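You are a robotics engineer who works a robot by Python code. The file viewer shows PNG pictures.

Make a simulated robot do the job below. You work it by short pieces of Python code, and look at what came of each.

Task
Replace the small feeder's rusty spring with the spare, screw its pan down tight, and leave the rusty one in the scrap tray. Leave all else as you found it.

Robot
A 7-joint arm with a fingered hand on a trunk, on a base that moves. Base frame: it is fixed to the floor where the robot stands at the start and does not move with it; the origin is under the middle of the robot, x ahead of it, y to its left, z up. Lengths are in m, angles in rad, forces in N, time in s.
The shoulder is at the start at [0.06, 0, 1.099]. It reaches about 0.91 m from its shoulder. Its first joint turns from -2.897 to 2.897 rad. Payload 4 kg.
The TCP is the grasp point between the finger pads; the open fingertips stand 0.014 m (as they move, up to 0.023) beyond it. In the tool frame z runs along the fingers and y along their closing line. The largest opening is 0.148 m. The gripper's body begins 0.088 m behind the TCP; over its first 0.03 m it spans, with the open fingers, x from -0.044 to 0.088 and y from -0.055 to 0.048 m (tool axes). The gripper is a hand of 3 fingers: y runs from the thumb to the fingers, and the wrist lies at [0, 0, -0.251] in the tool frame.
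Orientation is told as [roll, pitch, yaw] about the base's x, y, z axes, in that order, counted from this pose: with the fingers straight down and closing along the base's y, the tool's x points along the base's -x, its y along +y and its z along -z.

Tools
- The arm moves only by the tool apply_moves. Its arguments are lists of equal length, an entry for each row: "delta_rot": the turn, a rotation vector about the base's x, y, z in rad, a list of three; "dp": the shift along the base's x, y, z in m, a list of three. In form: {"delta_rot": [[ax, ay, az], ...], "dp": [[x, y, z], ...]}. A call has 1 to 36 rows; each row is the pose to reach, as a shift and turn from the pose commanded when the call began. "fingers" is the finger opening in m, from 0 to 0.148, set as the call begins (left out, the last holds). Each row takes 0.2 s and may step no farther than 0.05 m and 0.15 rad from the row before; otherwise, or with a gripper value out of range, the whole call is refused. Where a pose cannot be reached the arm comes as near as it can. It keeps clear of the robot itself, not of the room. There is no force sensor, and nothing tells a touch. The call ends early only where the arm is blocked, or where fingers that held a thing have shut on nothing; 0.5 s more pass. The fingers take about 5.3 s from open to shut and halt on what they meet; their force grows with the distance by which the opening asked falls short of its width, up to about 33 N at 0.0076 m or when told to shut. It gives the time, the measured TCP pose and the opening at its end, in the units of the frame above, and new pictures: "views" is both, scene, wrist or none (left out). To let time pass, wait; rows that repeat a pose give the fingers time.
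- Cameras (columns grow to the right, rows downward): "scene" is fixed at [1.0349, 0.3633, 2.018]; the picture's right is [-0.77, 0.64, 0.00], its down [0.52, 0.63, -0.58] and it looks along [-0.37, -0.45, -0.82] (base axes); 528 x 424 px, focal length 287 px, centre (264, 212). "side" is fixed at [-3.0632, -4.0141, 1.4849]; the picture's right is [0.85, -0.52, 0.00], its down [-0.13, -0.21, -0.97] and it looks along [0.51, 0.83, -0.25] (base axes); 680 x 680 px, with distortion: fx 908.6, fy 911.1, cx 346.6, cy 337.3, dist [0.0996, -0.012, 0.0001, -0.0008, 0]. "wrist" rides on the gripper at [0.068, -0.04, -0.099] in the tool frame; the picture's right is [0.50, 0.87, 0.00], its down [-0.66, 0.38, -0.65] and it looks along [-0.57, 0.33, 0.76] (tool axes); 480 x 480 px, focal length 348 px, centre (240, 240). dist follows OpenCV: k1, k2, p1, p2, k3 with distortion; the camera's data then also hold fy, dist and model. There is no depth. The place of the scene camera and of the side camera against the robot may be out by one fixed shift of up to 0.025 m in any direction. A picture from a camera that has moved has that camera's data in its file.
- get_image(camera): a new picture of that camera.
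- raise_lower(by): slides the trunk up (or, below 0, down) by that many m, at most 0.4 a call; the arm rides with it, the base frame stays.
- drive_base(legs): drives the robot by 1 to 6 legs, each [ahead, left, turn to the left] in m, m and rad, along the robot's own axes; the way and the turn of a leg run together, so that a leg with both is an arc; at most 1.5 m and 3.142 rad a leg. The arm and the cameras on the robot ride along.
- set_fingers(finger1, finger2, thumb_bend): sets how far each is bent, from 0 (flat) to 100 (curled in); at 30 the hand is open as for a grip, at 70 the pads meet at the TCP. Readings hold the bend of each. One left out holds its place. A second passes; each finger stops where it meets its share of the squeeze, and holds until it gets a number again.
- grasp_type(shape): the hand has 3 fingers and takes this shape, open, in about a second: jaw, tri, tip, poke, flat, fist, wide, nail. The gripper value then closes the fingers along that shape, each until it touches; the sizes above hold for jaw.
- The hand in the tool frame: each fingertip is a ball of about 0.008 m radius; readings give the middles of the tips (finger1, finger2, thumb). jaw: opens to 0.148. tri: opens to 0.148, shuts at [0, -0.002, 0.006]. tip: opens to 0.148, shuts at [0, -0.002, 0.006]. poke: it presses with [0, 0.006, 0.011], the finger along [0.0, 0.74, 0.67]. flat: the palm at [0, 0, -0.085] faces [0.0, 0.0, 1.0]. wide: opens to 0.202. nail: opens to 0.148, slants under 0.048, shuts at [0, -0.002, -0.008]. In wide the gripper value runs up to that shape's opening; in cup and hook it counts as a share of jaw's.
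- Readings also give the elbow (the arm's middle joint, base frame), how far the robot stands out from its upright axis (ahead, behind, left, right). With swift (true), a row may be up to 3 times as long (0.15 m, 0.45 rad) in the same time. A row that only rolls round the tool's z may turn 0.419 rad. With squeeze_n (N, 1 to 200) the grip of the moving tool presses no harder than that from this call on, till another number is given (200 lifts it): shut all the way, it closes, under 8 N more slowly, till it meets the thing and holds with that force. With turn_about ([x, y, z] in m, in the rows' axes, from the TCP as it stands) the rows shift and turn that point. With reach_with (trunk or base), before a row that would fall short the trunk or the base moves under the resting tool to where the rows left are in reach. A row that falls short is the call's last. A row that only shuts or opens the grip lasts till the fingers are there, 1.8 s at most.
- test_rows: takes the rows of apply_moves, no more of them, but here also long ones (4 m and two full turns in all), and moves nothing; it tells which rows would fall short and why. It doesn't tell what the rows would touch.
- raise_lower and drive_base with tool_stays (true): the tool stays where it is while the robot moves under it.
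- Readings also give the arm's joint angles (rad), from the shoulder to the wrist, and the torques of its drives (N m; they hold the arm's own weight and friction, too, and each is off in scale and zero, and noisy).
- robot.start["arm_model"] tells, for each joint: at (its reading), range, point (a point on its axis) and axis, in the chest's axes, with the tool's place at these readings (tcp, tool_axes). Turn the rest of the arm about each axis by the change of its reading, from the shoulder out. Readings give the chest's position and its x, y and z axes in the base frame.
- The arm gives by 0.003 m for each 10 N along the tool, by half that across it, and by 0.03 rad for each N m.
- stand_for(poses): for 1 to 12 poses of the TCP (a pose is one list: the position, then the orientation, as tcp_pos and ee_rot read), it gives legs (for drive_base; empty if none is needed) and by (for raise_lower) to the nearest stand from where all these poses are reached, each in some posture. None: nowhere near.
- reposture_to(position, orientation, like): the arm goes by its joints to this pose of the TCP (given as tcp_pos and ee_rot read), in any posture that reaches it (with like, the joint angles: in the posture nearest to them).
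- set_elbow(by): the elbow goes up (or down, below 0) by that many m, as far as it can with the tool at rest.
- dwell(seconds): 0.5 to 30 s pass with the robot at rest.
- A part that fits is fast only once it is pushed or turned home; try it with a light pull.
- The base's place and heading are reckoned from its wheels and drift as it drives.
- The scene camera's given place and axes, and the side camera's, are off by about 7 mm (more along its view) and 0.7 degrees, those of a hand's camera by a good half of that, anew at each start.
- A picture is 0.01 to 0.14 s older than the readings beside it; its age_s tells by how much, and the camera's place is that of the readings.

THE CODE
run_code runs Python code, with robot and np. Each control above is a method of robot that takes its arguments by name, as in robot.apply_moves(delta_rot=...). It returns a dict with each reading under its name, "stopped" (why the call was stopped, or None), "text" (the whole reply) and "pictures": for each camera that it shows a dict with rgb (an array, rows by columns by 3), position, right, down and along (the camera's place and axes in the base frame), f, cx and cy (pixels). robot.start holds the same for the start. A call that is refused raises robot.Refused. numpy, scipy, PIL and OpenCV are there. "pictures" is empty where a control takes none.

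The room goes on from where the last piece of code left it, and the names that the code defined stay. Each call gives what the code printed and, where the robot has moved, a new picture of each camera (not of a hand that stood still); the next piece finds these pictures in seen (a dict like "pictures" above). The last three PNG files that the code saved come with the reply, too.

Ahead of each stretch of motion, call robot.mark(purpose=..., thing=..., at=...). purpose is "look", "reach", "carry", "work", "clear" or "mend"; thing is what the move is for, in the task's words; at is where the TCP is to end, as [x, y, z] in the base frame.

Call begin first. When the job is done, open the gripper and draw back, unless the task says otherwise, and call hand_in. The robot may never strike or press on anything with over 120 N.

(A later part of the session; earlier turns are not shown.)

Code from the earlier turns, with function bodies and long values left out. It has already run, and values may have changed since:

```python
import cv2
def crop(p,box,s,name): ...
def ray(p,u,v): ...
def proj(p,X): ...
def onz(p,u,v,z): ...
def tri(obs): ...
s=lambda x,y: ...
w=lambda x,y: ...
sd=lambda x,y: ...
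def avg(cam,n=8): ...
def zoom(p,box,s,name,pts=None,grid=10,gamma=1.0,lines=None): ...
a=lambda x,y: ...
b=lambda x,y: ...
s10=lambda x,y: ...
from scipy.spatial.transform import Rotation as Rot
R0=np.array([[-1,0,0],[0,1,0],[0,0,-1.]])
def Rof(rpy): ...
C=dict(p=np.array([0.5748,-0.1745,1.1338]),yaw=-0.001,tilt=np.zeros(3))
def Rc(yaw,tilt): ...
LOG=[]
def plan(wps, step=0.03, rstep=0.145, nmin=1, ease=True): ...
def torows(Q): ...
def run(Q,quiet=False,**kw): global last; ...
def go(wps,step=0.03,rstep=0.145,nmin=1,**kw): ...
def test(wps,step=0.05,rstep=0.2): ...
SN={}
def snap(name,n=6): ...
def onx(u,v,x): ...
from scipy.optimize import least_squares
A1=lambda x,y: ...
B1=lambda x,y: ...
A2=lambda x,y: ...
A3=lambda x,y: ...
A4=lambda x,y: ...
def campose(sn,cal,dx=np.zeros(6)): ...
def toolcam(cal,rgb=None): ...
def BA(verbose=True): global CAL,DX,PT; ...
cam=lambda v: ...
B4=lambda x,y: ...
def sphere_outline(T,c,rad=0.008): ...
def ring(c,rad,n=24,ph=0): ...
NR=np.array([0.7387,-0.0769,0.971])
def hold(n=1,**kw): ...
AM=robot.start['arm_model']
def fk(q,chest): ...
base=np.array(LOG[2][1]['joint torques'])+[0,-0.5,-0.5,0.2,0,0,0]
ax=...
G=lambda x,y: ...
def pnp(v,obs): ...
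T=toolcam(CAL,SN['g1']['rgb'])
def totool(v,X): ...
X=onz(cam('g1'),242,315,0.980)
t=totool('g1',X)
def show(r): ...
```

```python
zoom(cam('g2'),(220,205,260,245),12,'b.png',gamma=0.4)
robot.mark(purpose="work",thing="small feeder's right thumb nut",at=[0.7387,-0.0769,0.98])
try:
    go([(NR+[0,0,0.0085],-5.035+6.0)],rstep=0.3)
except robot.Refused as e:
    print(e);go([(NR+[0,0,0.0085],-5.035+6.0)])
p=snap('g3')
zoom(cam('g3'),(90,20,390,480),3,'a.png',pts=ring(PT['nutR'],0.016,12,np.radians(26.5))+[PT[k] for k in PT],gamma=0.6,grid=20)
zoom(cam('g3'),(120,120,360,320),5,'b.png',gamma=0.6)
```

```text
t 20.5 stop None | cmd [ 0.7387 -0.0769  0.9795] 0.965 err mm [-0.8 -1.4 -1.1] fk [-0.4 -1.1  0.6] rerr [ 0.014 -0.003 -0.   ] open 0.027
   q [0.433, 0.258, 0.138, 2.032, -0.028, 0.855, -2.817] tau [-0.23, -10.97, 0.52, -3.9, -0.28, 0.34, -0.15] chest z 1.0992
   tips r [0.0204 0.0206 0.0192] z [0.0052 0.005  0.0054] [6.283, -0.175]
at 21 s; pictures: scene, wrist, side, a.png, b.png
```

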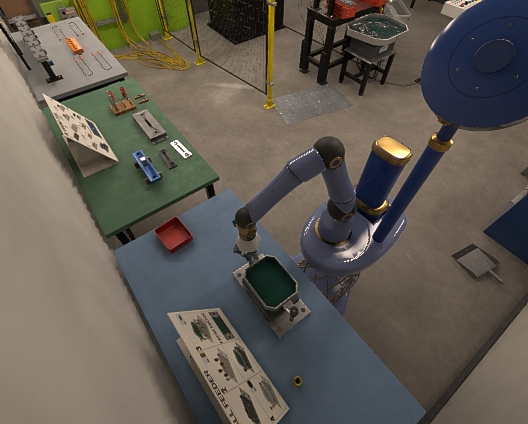

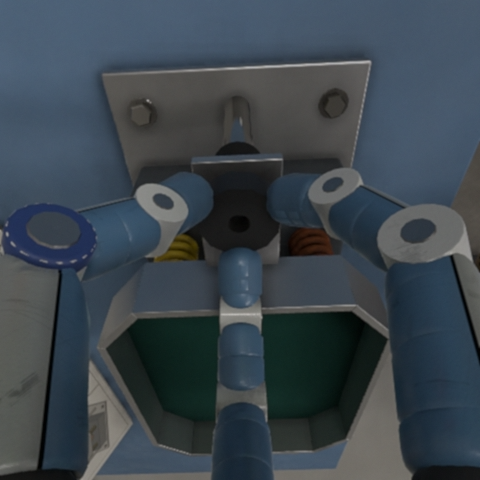

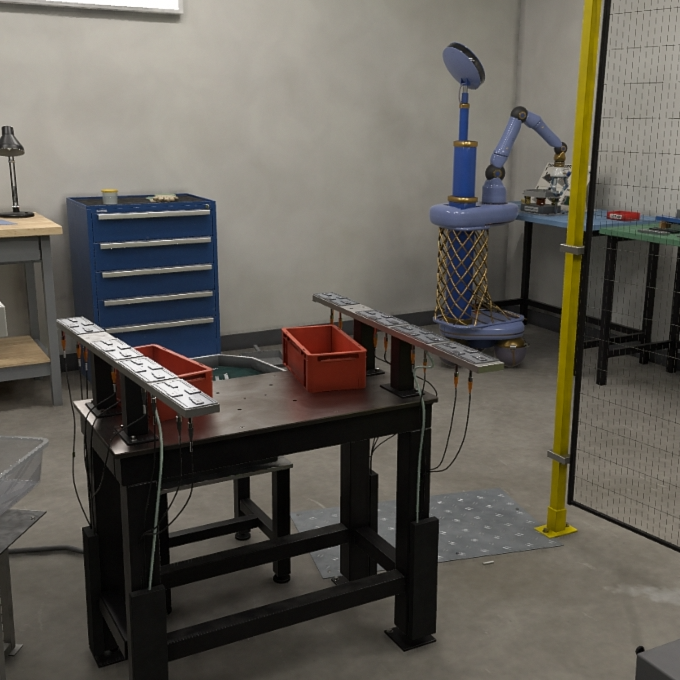

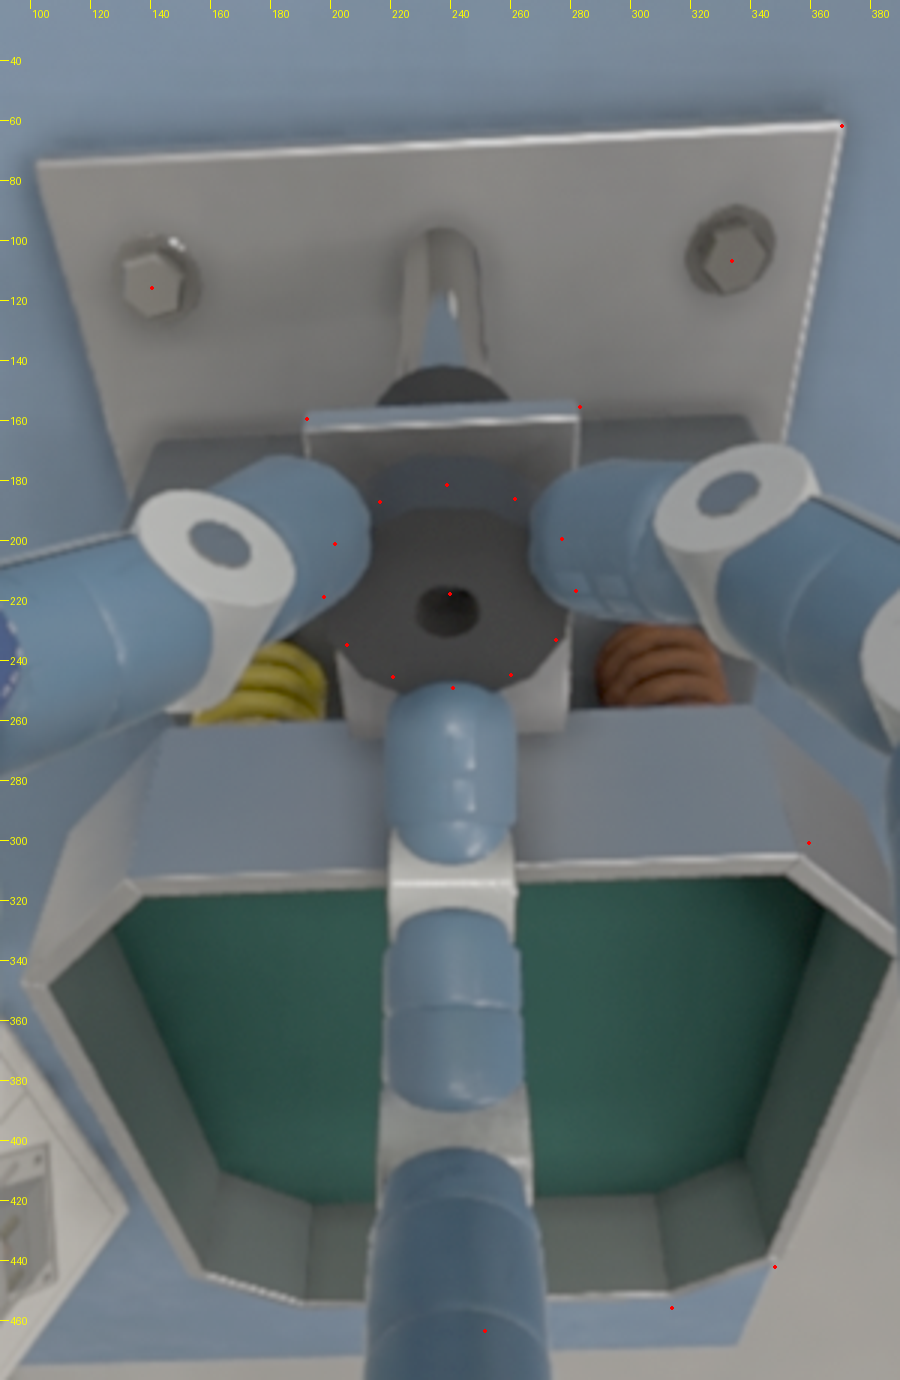

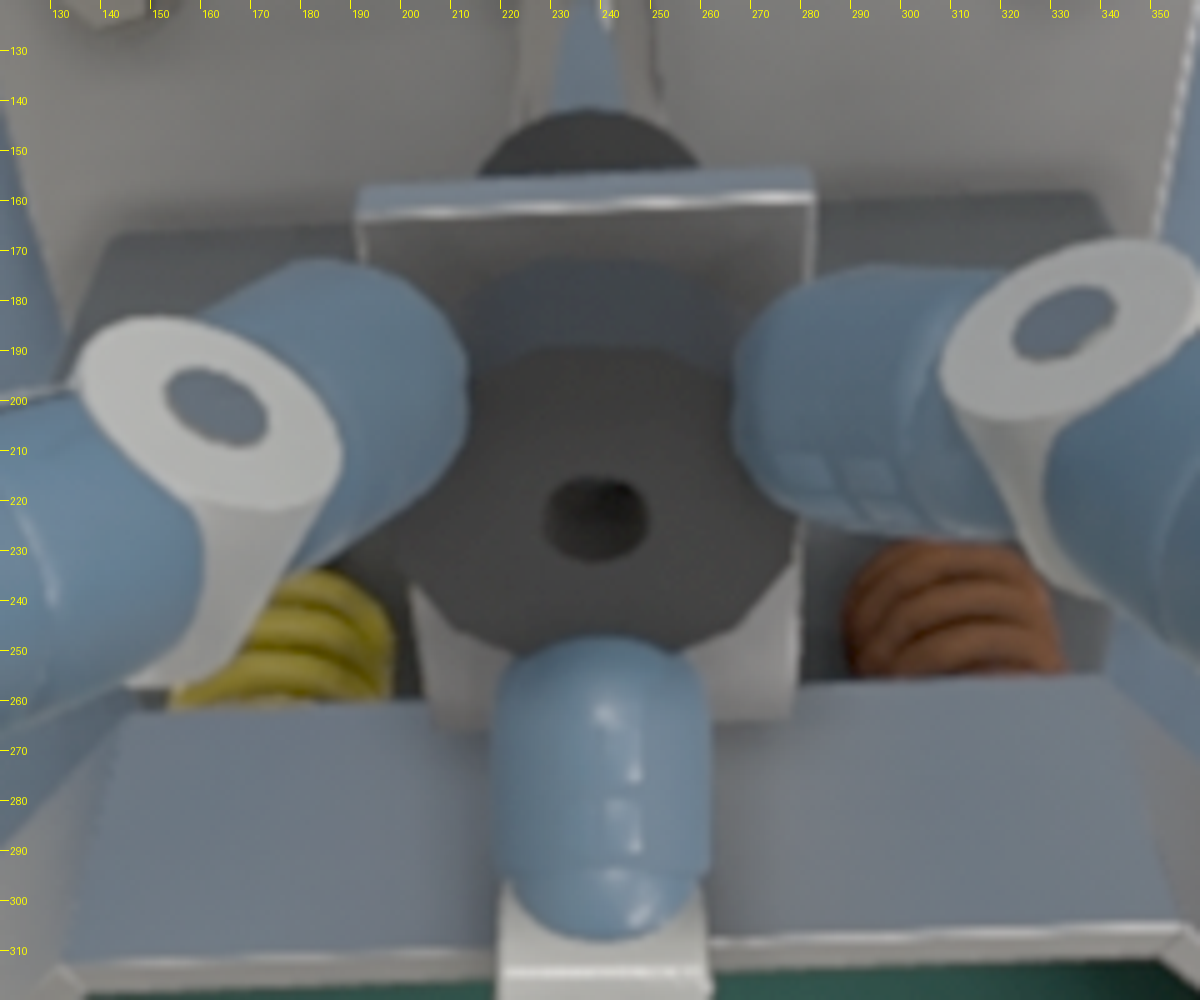

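```python
def pnp(v,obs,sp=0.001,sr=0.002,prior=True):
    r=SN[v]['r'];c=SN[v]['C'];t,Rt,J,pts,ax=fk(r['joint angles'],np.array(r['chest position']))
    d0=np.r_[(t+r['tcp_pos'])/2-c['p'],(Rot.from_matrix(Rt@R0)*Rc(c['yaw'],c['tilt']).inv()).as_rotvec()]
    f=lambda d:np.concatenate([(proj(campose(SN[v],CAL,d),PT[k])-uv)/0.4 for k,uv in obs.items()]+[(d-d0)[:3]/sp,(d-d0)[3:]/sr])
    sol=least_squares(f,d0,x_scale=1e-3);DX[v]=sol.x;print(v,'prior',(d0*1e3).round(1),'fit',(sol.x*1e3).round(1),(sol.fun[:-6]*.4).round(1))
def zat(v,uv,xy):
    o,d=ray(cam(v),*uv);t=((np.array(xy)[:2]-o[:2])@d[:2])/(d[:2]@d[:2]);return (o+t*d).round(4)
H=lambda x,y:(90+x/3,20+y/3)
PT['pFR']=tri([(cam('g1'),*H(50,33)),(cam('w1'),*A1(42,680)[1:])])[0];print(PT['pFR'])
pnp('g3',dict(pNR=H(844,123),bNR=H(734,259),bFR=H(152,286),pFR=H(36,163)))
pnp('g2',dict(pNR=G(667,124),bFR=(314,34),pFR=(366,37)))
for v,uv in [('g1',G(594,526)),('g2',G(597,528)),('g3',G(596,519))]: print(v,zat(v,uv,NR))
print('ear',zat('g3',G(356,218),PT['eF']),zat('g3',G(816,198),PT['eN']))
```

```text
[ 0.8188 -0.1031  0.8522]
g3 prior [-0.6 -1.2 -0.2 13.6 -3.4 -0. ] fit [-0.2 -1.1 -0.3 13.5 -3.3 -1. ] [ 0.2  0.2 -0.3 -0.1  0.1 -0.  -0.1 -0.1]
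g2 prior [ 1.  -0.3  0.7 -2.5 -1.9 -0.5] fit [ -1.6  28.1  84.6   7.7  27.5 -20.5] [-25.1  23.2  15.1  -4.7   1.   -7.9]
g1 [ 0.7386 -0.0769  0.9718]
g2 [ 0.7241 -0.059   1.0378]
g3 [ 0.7388 -0.0769  0.9736]
ear [ 0.756  -0.0938  0.9551] [ 0.7202 -0.0921  0.9547]
at 21 s; pictures: none, as the robot has not moved
```

```python
DX.pop('g2')
def rows(lst):
    return np.array([np.r_[p_,y_,C['tilt']] for p_,y_ in lst])
def rewind(xy,z_up,z_end,y_end,op=0.040,**kw):
    y0=C['yaw'];z0=C['p'][2];P_=lambda z:np.r_[xy[:2],z]
    n=int(np.ceil(abs(y_end-y0)/0.41))
    L=[(P_(z0),y0),(P_(z0),y0),(P_((z0+z_up)/2),y0)]
    L+=[(P_(z_up),y0+(y_end-y0)*(i+1)/n) for i in range(n)]
    L+=[(P_(z_up+(z_end-z_up)*f),y_end) for f in (0.5,1.0)]
    return run(rows(L),fingers=op,**kw)
robot.mark(purpose="reach",thing="small feeder's right thumb nut",at=[0.7387,-0.0769,0.975])
rewind(NR,0.987,0.975,0.965-11*np.pi/6)
p=snap('g4')
zoom(cam('g4'),(120,120,360,340),5,'b.png',gamma=0.6,pts=ring(PT['nutR']+[0,0,0.002],0.016,12,0.965+np.pi/12))
```

```text
Traceback (most recent call last):
  File "code20", line 13, in <module>
    rewind(NR,0.987,0.975,0.965-11*np.pi/6)
    ~~~~~~^^^^^^^^^^^^^^^^^^^^^^^^^^^^^^^^^
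  File "code20", line 11, in rewind
    return run(rows(L),fingers=op,**kw)
  File "code8", line 37, in run
    r=robot.apply_moves(**torows(q),**kw)
Refused: row 4 steps farther than a row can; nothing moved
at 21 s; pictures: scene, wrist, side
```

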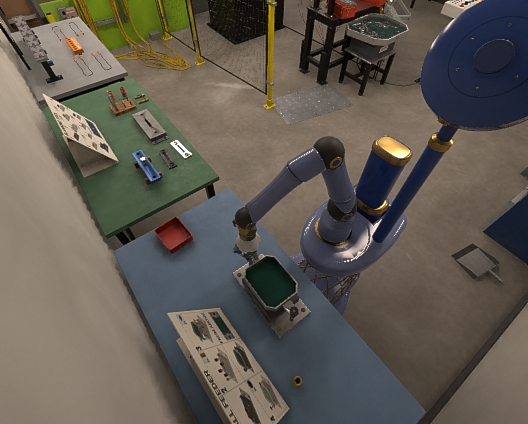

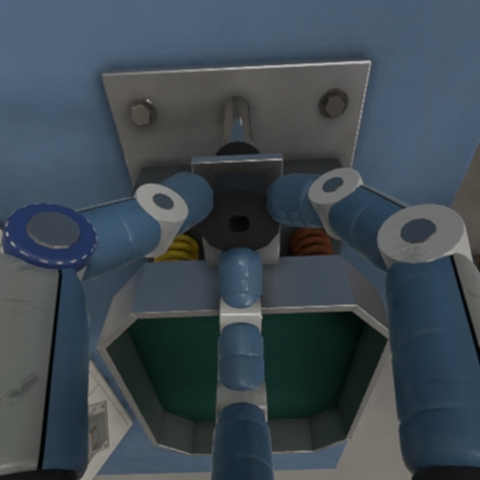

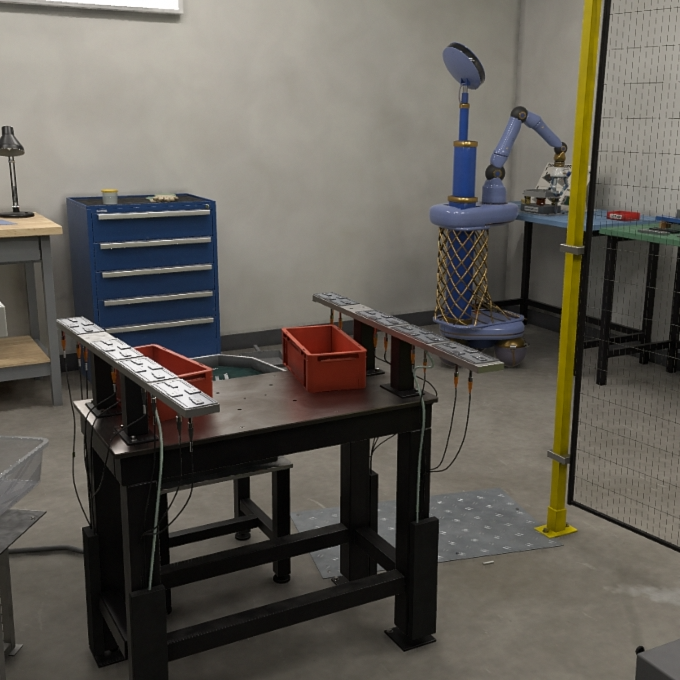

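```python
def rewind(xy,z_up,z_end,y_end,op=0.040,**kw):
    y0=C['yaw'];z0=C['p'][2];P_=lambda z:np.r_[xy[:2],z];sg=np.sign(y_end-y0)
    y1=y0+sg*0.1;y2=y_end-sg*0.1
    n=int(np.ceil(abs(y2-y1)/0.41))
    L=[(P_(z0+0.1*(z_up-z0)),y0),(P_(z0+0.25*(z_up-z0)),y0),(P_(z0+0.6*(z_up-z0)),y0),(P_(z_up),y1)]
    L+=[(P_(z_up),y1+(y2-y1)*(i+1)/n) for i in range(n)]
    L+=[(P_(z_up+(z_end-z_up)*f),y_end) for f in (0.3,0.7,1.0)]
    return run(rows(L),fingers=op,**kw)
rewind(NR,0.987,0.975,0.965-11*np.pi/6)
p=snap('g4')
zoom(cam('g4'),(120,120,360,340),5,'b.png',gamma=0.6,pts=ring(PT['nutR']+[0,0,0.002],0.016,12,0.965+np.pi/12))
```

```text
t 26.0 stop None | cmd [ 0.7387 -0.0769  0.975 ] -4.795 err mm [ 0.4 -3.4  1. ] fk [-0.5 -3.4  1.6] rerr [ 0.007  0.002 -0.002] open 0.0408
   q [-0.396, 0.367, -0.833, 2.03, 0.354, 0.895, 2.595] tau [-1.2, -8.82, -1.12, -3.47, 0.39, 0.11, 0.11] chest z 1.0989
   tips r [0.0281 0.0256 0.0281] z [0.0045 0.0046 0.0055] [1.047, -6.109]
at 26 s; pictures: scene, wrist, side, b.png
```

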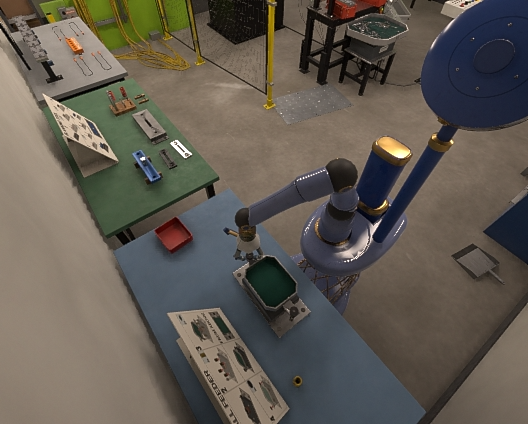

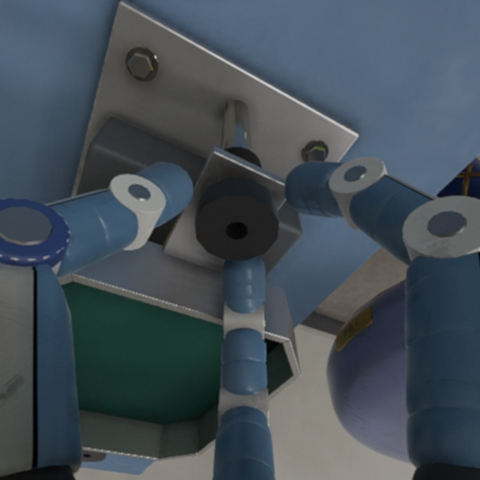

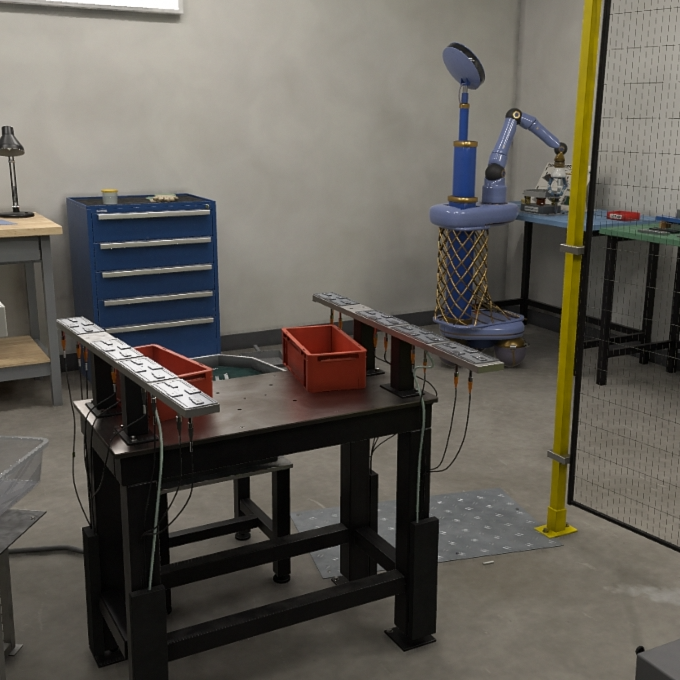

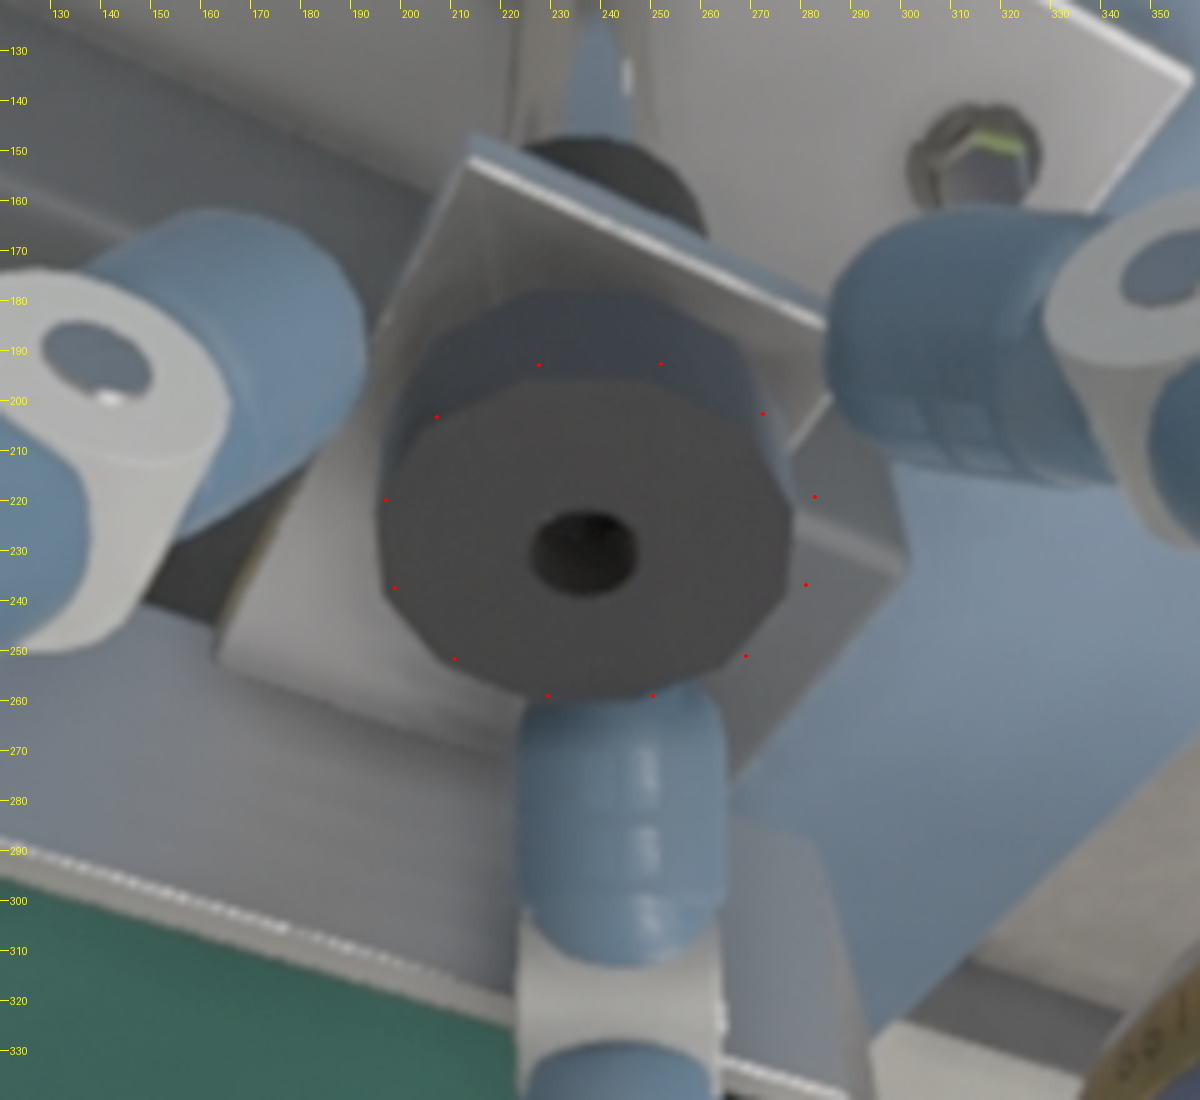

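```python
def stroke(xy,z_end,y_end,rstep=0.35,close=True,sq=25,**kw):
    y0=C['yaw'];p0=C['p'].copy();p1=np.r_[xy[:2],z_end]
    n=int(np.ceil(abs(y_end-y0)/rstep))
    if close: hold(1,fingers=0.0,squeeze_n=sq)
    return run(rows([(p0+(p1-p0)*(i+1)/n,y0+(y_end-y0)*(i+1)/n) for i in range(n)]),**kw)
go([([0.7387,-0.0769,0.978],)])
robot.mark(purpose="work",thing="small feeder's right thumb nut",at=[0.7387,-0.0769,0.981])
stroke(NR,0.981,0.965)
p=snap('g5')
zoom(cam('g5'),(90,20,390,480),3,'a.png',pts=[PT[k] for k in PT],gamma=0.6,grid=20)
zoom(cam('g5'),(120,120,360,320),5,'b.png',gamma=0.6)
```

```text
t 26.7 stop None | cmd [ 0.7387 -0.0769  0.978 ] -4.795 err mm [ 0.  -2.8  1. ] fk [-0.5 -2.3  1.7] rerr [ 0.005  0.002 -0.004] open 0.0408
   q [-0.405, 0.36, -0.838, 2.028, 0.346, 0.901, 2.606] tau [-0.9, -9.62, -1.41, -4.34, 0.49, 0.28, 0.11] chest z 1.0989
   tips r [0.0281 0.0271 0.0281] z [0.0045 0.0064 0.0055] [1.047, -6.109]
t 28.6 stop None | cmd [ 0.7387 -0.0769  0.978 ] -4.795 err mm [ 0.5 -1.4 -0.6] fk [ 0.4 -1.1  0.7] rerr [ 0.003  0.    -0.002] open 0.0292
   q [-0.407, 0.361, -0.836, 2.03, 0.346, 0.895, 2.608] tau [0.74, -10.55, -3.1, -5.58, -0.23, -0.38, 0.01] chest z 1.0989
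   tips r [0.0209 0.0199 0.0199] z [0.0051 0.0044 0.005 ] [1.047, -6.109]
t 32.6 stop None | cmd [ 0.7387 -0.0769  0.981 ] 0.965 err mm [ 0.4 -0.1 -1.1] fk [ 0.2 -0.6 -0.2] rerr [ 0.007 -0.     0.001] open 0.0286
   q [0.464, 0.26, 0.18, 2.028, -0.052, 0.86, -2.793] tau [0.16, -14.17, 0.11, -7.08, -0.19, -0.48, -0.16] chest z 1.099
   tips r [0.0209 0.0195 0.0199] z [0.0051 0.0046 0.005 ] [6.283, -0.349]
at 33 s; pictures: scene, wrist, side, a.png, b.png
```

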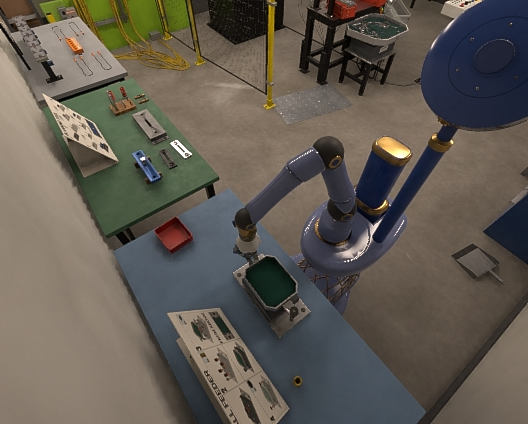

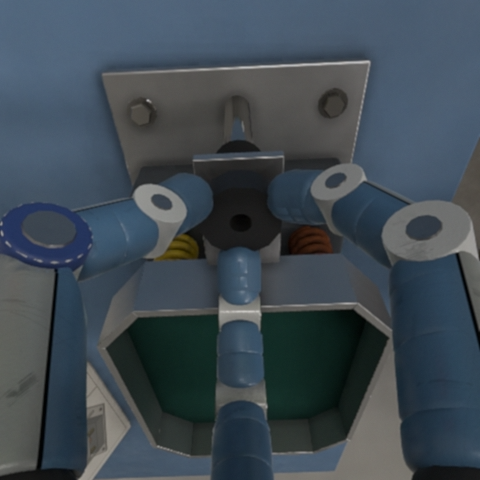

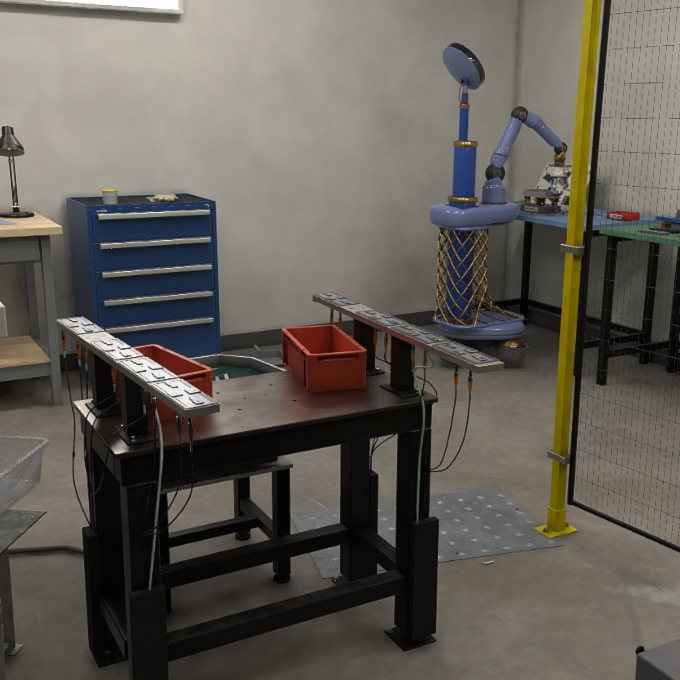

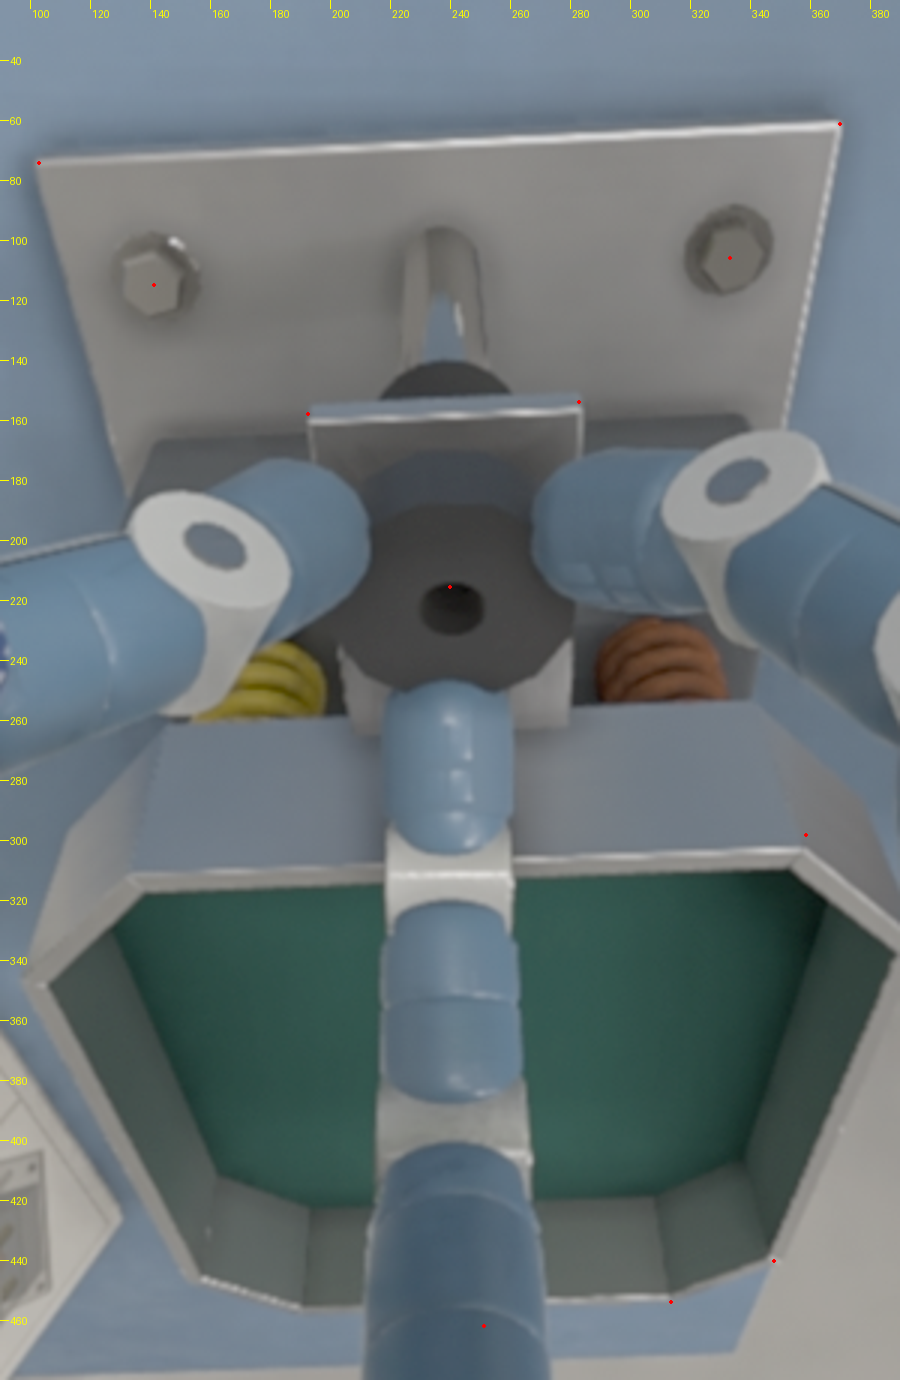

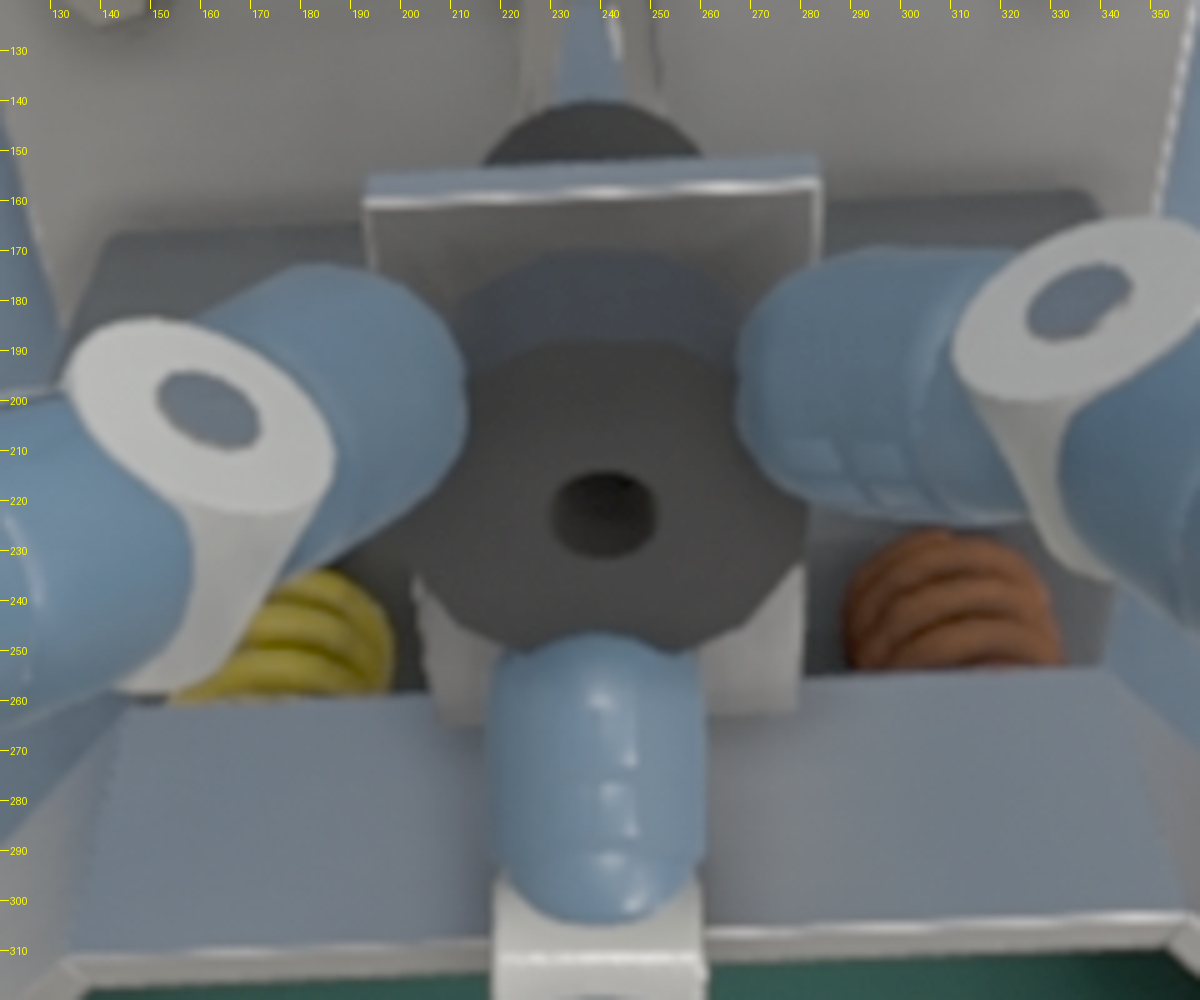

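```python
pnp('g5',dict(pNR=H(842,123),bNR=H(732,259),bFR=H(152,285),pFR=H(36,161)))
print(zat('g5',G(604,515),NR),'ear',zat('g5',G(364,204),PT['eF']),zat('g5',G(822,184),PT['eN']))
pnp('g4',dict(pNR=G(1195,80),bNR=G(982,175),bFR=(141,66)))
print(zat('g4',G(584,554),NR),'ear',zat('g4',G(467,161),PT['eF']))
```

```text
g5 prior [ 0.3 -0.3 -0.7  6.8 -0.4  1.2] fit [-0.  -0.3 -1.1  6.8 -0.2  1.2] [ 0.1  0.2 -0.1 -0.3  0.  -0.1  0.   0.1]
[ 0.7384 -0.0769  0.9747] ear [ 0.7556 -0.0937  0.9546] [ 0.7198 -0.0922  0.9545]
g4 prior [-0.1 -3.4  1.3  6.5  2.3 -2.4] fit [ 0.3 -2.2  1.7  7.   1.9 -1.3] [ 0.4 -0.6 -0.5  0.4  0.   0.2]
[ 0.7391 -0.0767  0.9739] ear [ 0.7565 -0.0935  0.9552]
at 33 s; pictures: none, as the robot has not moved
```

```python
def track(va,uv,vb,h=9,sr=10,guess=None):
    A=cv2.cvtColor(SN[va]['rgb'],cv2.COLOR_RGB2GRAY).astype(np.float32);B=cv2.cvtColor(SN[vb]['rgb'],cv2.COLOR_RGB2GRAY).astype(np.float32)
    g=uv if guess is None else guess
    t=cv2.getRectSubPix(A,(2*h+1,2*h+1),(uv[0]-.5,uv[1]-.5));s_=cv2.getRectSubPix(B,(2*(h+sr)+1,)*2,(g[0]-.5,g[1]-.5))
    m=cv2.matchTemplate(s_,t,cv2.TM_CCOEFF_NORMED);m2=cv2.resize(m,None,fx=9,fy=9,interpolation=cv2.INTER_LANCZOS4)
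    j,i=np.unravel_index(m2.argmax(),m2.shape)
    return (g[0]+(i-4)/9-sr,g[1]+(j-4)/9-sr)
REF=dict(pNR=H(842,123),bNR=H(732,259),bFR=H(152,285),pFR=H(36,161))
def measR(v):
    pnp(v,{k:track('g5',uv,v) for k,uv in REF.items()})
    uv=track('g5',G(604,515),v,14,16);X=zat(v,uv,NR);print('hole px',np.round(uv,1),'nut top',X);return X
robot.mark(purpose="work",thing="small feeder's right thumb nut",at=[0.7387,-0.0769,0.9815])
rewind(NR,0.987,0.978,0.965-11*np.pi/6,op=0.038)
stroke(NR,0.9815,0.965,rstep=0.4)
p=snap('g6');measR('g6')
```

```text
t 37.6 stop None | cmd [ 0.7387 -0.0769  0.978 ] -4.795 err mm [ 0.9 -0.2  3. ] fk [ 0.1 -0.5  3.4] rerr [ 0.001 -0.002 -0.004] open 0.038
   q [-0.354, 0.333, -0.764, 2.03, 0.298, 0.888, 2.655] tau [0.31, -8.26, -1.62, -3.92, -0.11, -0.06, -0.01] chest z 1.0992
   tips r [0.0272 0.0272 0.0268] z [0.0065 0.0061 0.006 ] [1.047, -6.109]
t 38.9 stop None | cmd [ 0.7387 -0.0769  0.978 ] -4.795 err mm [ 0.1 -0.5  0.1] fk [ 0.6 -0.7  1.9] rerr [-0.001 -0.004 -0.002] open 0.0261
   q [-0.353, 0.335, -0.763, 2.033, 0.3, 0.881, 2.651] tau [0.83, -10.23, -3.17, -4.64, -0.51, -0.14, 0.03] chest z 1.0992
   tips r [0.0215 0.0203 0.0202] z [0.0046 0.0067 0.0066] [1.047, -6.109]
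t 42.4 stop None | cmd [ 0.7387 -0.0769  0.9815] 0.965 err mm [ 1.9 -0.5 -0.9] fk [ 0.6 -1.1 -0.5] rerr [0.004 0.003 0.006] open 0.0274
   q [0.501, 0.264, 0.223, 2.025, -0.072, 0.864, -2.78] tau [1.14, -13.16, -1.08, -6.7, -0.55, -0.16, -0.04] chest z 1.0992
   tips r [0.0202 0.0191 0.0201] z [0.0051 0.0058 0.0044] [6.283, -0.349]
g6 prior [ 1.2 -0.8 -0.7  3.9  2.7  5.6] fit [ 1.5 -0.3 -1.1  4.2  6.4 -7.5] [ 0.2  1.4 -0.2  0.6 -0.1 -0.9 -0.  -1.2]
hole px [241.6 223.6] nut top [ 0.7395 -0.0769  0.9758]
at 42 s; pictures: scene, wrist, side
```

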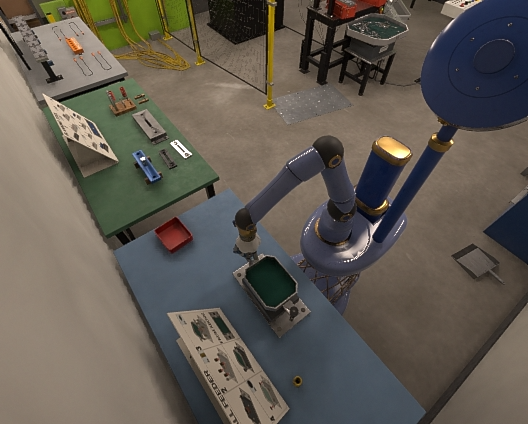

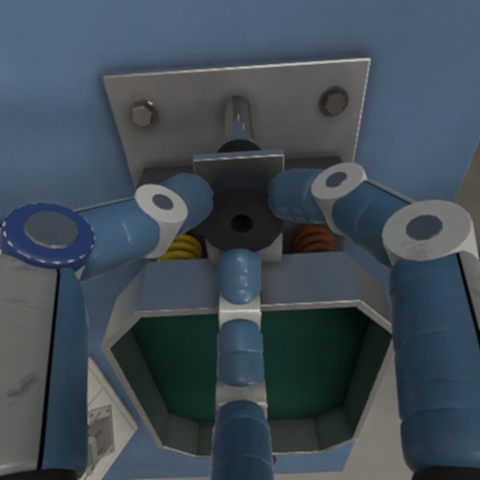

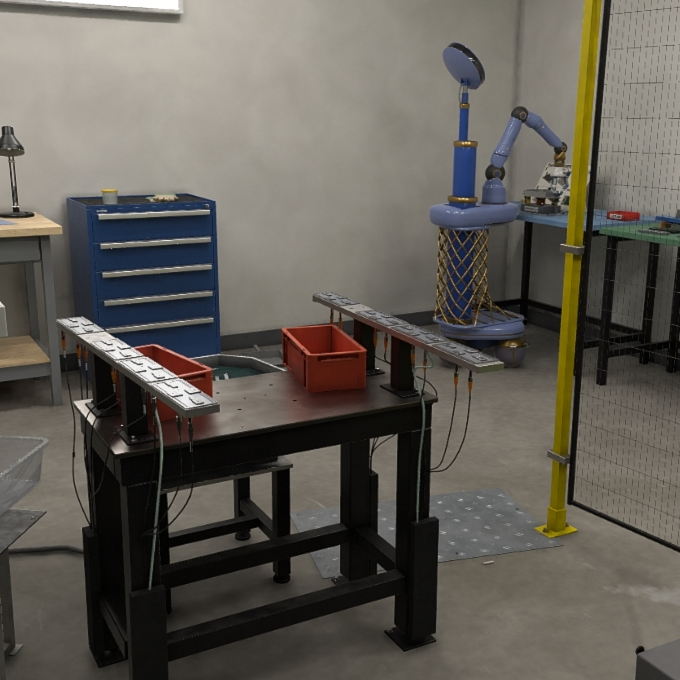

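```python
robot.mark(purpose="work",thing="small feeder's right thumb nut",at=[0.7387,-0.0769,0.9825])
rewind(NR,0.986,0.978,0.965-11*np.pi/6,op=0.038)
stroke(NR,0.9825,0.965,rstep=0.4)
p=snap('g7');measR('g7')
```

```text
t 48.3 stop None | cmd [ 0.7387 -0.0769  0.978 ] -4.795 err mm [ 0.5 -1.3  1.1] fk [ 0.3 -1.2  2.4] rerr [ 0.004 -0.002 -0.002] open 0.0387
   q [-0.302, 0.323, -0.705, 2.03, 0.276, 0.881, 2.67] tau [0.05, -9.05, -1.52, -4.31, 0.12, 0.18, 0.01] chest z 1.0994
   tips r [0.026  0.0255 0.0269] z [0.0063 0.0051 0.0061] [1.047, -6.109]
t 49.6 stop None | cmd [ 0.7387 -0.0769  0.978 ] -4.795 err mm [ 1.  -1.   0.3] fk [ 0.8 -0.1  1.1] rerr [ 0.002 -0.002 -0.   ] open 0.0283
   q [-0.304, 0.325, -0.703, 2.032, 0.276, 0.876, 2.672] tau [0.25, -10.17, -2.33, -5.01, -0.1, 0.03, 0.01] chest z 1.0994
   tips r [0.0216 0.0207 0.0206] z [0.0052 0.0043 0.0059] [1.047, -6.109]
t 53.2 stop None | cmd [ 0.7387 -0.0769  0.9825] 0.965 err mm [ 1.1 -1.3 -3. ] fk [ 0.6 -0.3 -1.2] rerr [0.004 0.004 0.002] open 0.0278
   q [0.532, 0.265, 0.262, 2.026, -0.086, 0.866, -2.761] tau [-0.23, -13.72, 0.38, -6.85, 0.01, 0.35, -0.02] chest z 1.0993
   tips r [0.0198 0.0194 0.0206] z [0.0049 0.0053 0.0059] [6.283, -0.349]
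g7 prior [ 0.9 -0.8 -2.1  3.6  3.9  2.5] fit [ 0.7 -0.8 -2.3  3.6  4.3  1.4] [ 0.1  0.3 -0.1 -0.2  0.1 -0.1 -0.1 -0.1]
hole px [240.7 227. ] nut top [ 0.7391 -0.0769  0.9769]
at 53 s; pictures: scene, wrist, side
```

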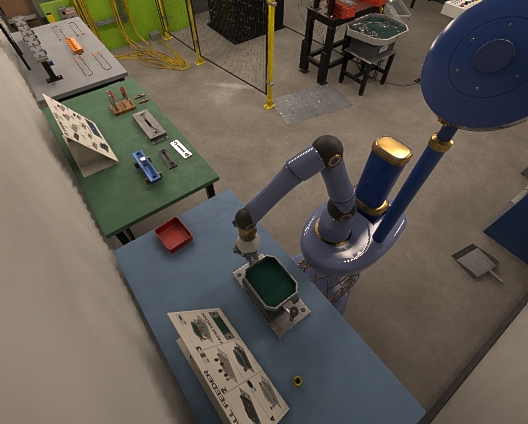

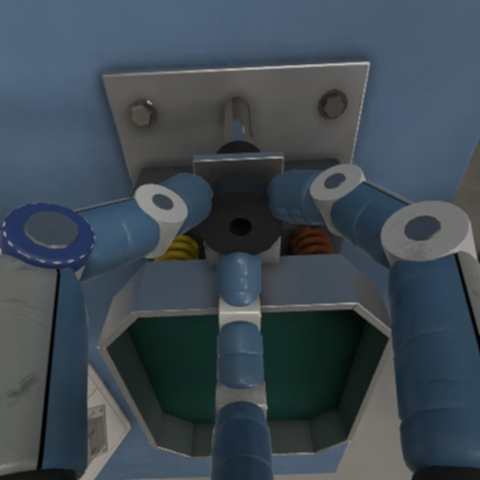

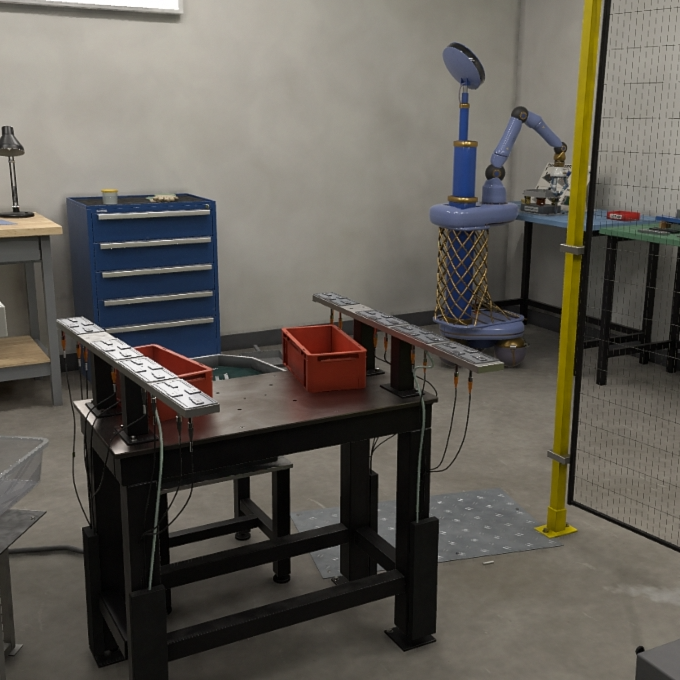

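```python
top=0.9769;k=7;nstrokes=4
for i in range(3):
    zg=max(0.978,top+0.0005)
    robot.mark(purpose="work",thing="small feeder's right thumb nut",at=[0.7387,-0.0769,zg+0.0045])
    r=rewind(NR,max(0.985,zg+0.004),zg,0.965-11*np.pi/6,op=0.039)
    if r['stopped'] or abs(r['tcp_pos'][2]-zg)>0.0045:break
    r=stroke(NR,zg+0.0045,0.965,rstep=0.4);k+=1;nstrokes+=1
    snap(f'g{k}');X=measR(f'g{k}');d=X[2]-top;top=X[2];print('=== stroke',nstrokes,'rise',d)
    if r['stopped'] or d>0.0019 or d<0.0005:break
```

```text
t 58.4 stop None | cmd [ 0.7387 -0.0769  0.978 ] -4.795 err mm [ 0.1 -1.   1.3] fk [ 0.2 -1.4  3.1] rerr [0.006 0.001 0.   ] open 0.0394
   q [-0.246, 0.311, -0.639, 2.026, 0.246, 0.881, 2.695] tau [0.39, -7.98, -1.62, -3.64, 0.02, -0.18, 0.06] chest z 1.0995
   tips r [0.0272 0.0267 0.0268] z [0.0069 0.0064 0.006 ] [1.047, -6.109]
t 59.6 stop None | cmd [ 0.7387 -0.0769  0.978 ] -4.795 err mm [-0.4 -1.4 -0.4] fk [-0.  -0.3  0.1] rerr [0.004 0.002 0.001] open 0.0268
   q [-0.248, 0.314, -0.637, 2.032, 0.246, 0.873, 2.697] tau [0.6, -10.08, -1.7, -4.48, 0.01, 0.24, -0.03] chest z 1.0993
   tips r [0.0202 0.0206 0.02  ] z [0.0048 0.005  0.0059] [1.047, -6.109]
t 63.0 stop None | cmd [ 0.7387 -0.0769  0.9825] 0.965 err mm [ 0.3 -0.5  0.3] fk [ 0.6 -0.8  1.1] rerr [-0.003 -0.     0.004] open 0.0272
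   q [0.567, 0.262, 0.304, 2.026, -0.105, 0.867, -2.745] tau [-0.09, -11.08, 0.19, -4.01, 0.23, 0.05, 0.07] chest z 1.0994
   tips r [0.0209 0.0201 0.0186] z [0.0051 0.0053 0.0054] [6.283, -0.349]
g8 prior [ 0.5 -0.6  0.7 -2.6 -0.3  4.3] fit [ 0.9 -0.3  0.3 -2.5  1.4 -2.3] [ 0.3  0.8 -0.3  0.3  0.1 -0.5 -0.  -0.5]
hole px [242.  232.9] nut top [ 0.739  -0.0769  0.9835]
=== stroke 5 rise 0.00660000000000005
at 63 s; pictures: scene, wrist, side
```

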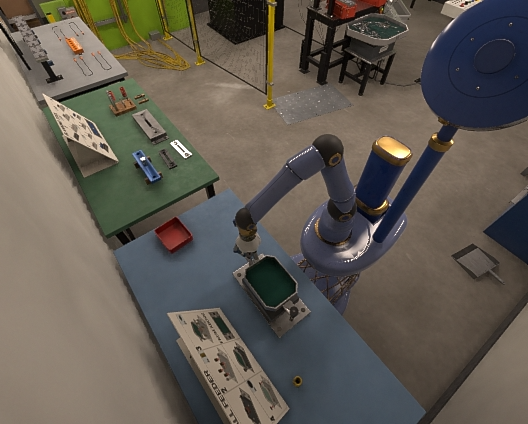

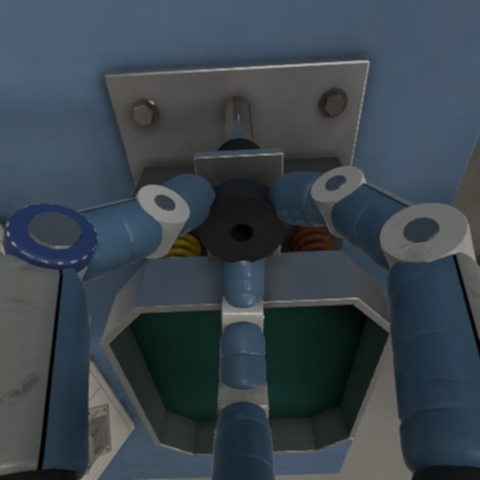

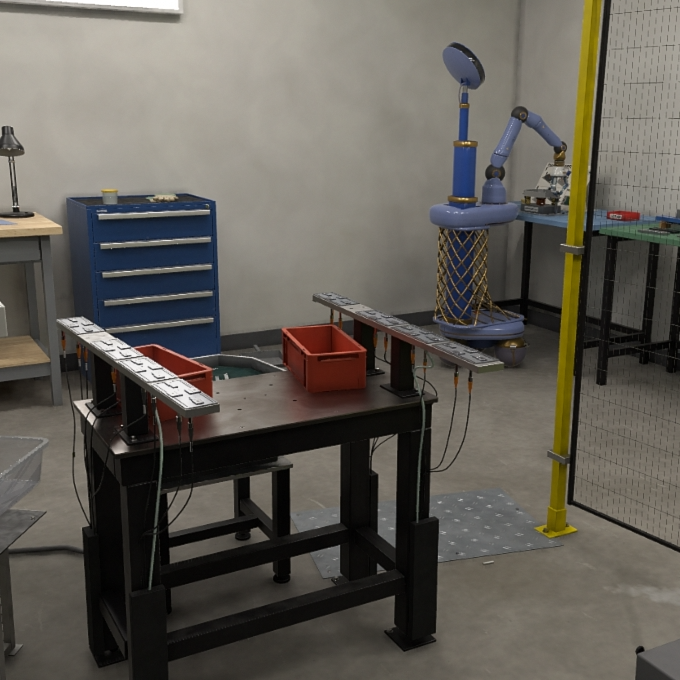

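```python
robot.mark(purpose="carry",thing="small feeder's right thumb nut",at=[0.83,-0.17,0.869])
go([([0.7387,-0.0769,1.005],)],step=0.008)
p=snap('l1')
zoom(cam('l1'),(150,90,330,290),5,'a.png',gamma=0.6)
zoom(cam('w1'),(150,290,260,380),8,'b.png',gamma=0.8)
zoom(cam('g5'),(80,380,180,480),8,'c.png',gamma=0.8)
```

```text
t 64.2 stop None | cmd [ 0.7387 -0.0769  1.005 ] 0.965 err mm [ 1.6 -0.1  0. ] fk [ 0.7 -0.3  0.3] rerr [-0.001  0.    -0.001] open 0.0274
   q [0.572, 0.227, 0.307, 1.995, -0.086, 0.932, -2.756] tau [0.34, -10.69, 0.04, -4.93, -0.09, -0.03, 0.02] chest z 1.0994
   tips r [0.0202 0.0208 0.0186] z [0.0048 0.0053 0.0054] [6.283, -0.349]
at 64 s; pictures: scene, wrist, side, a.png, b.png, c.png
```

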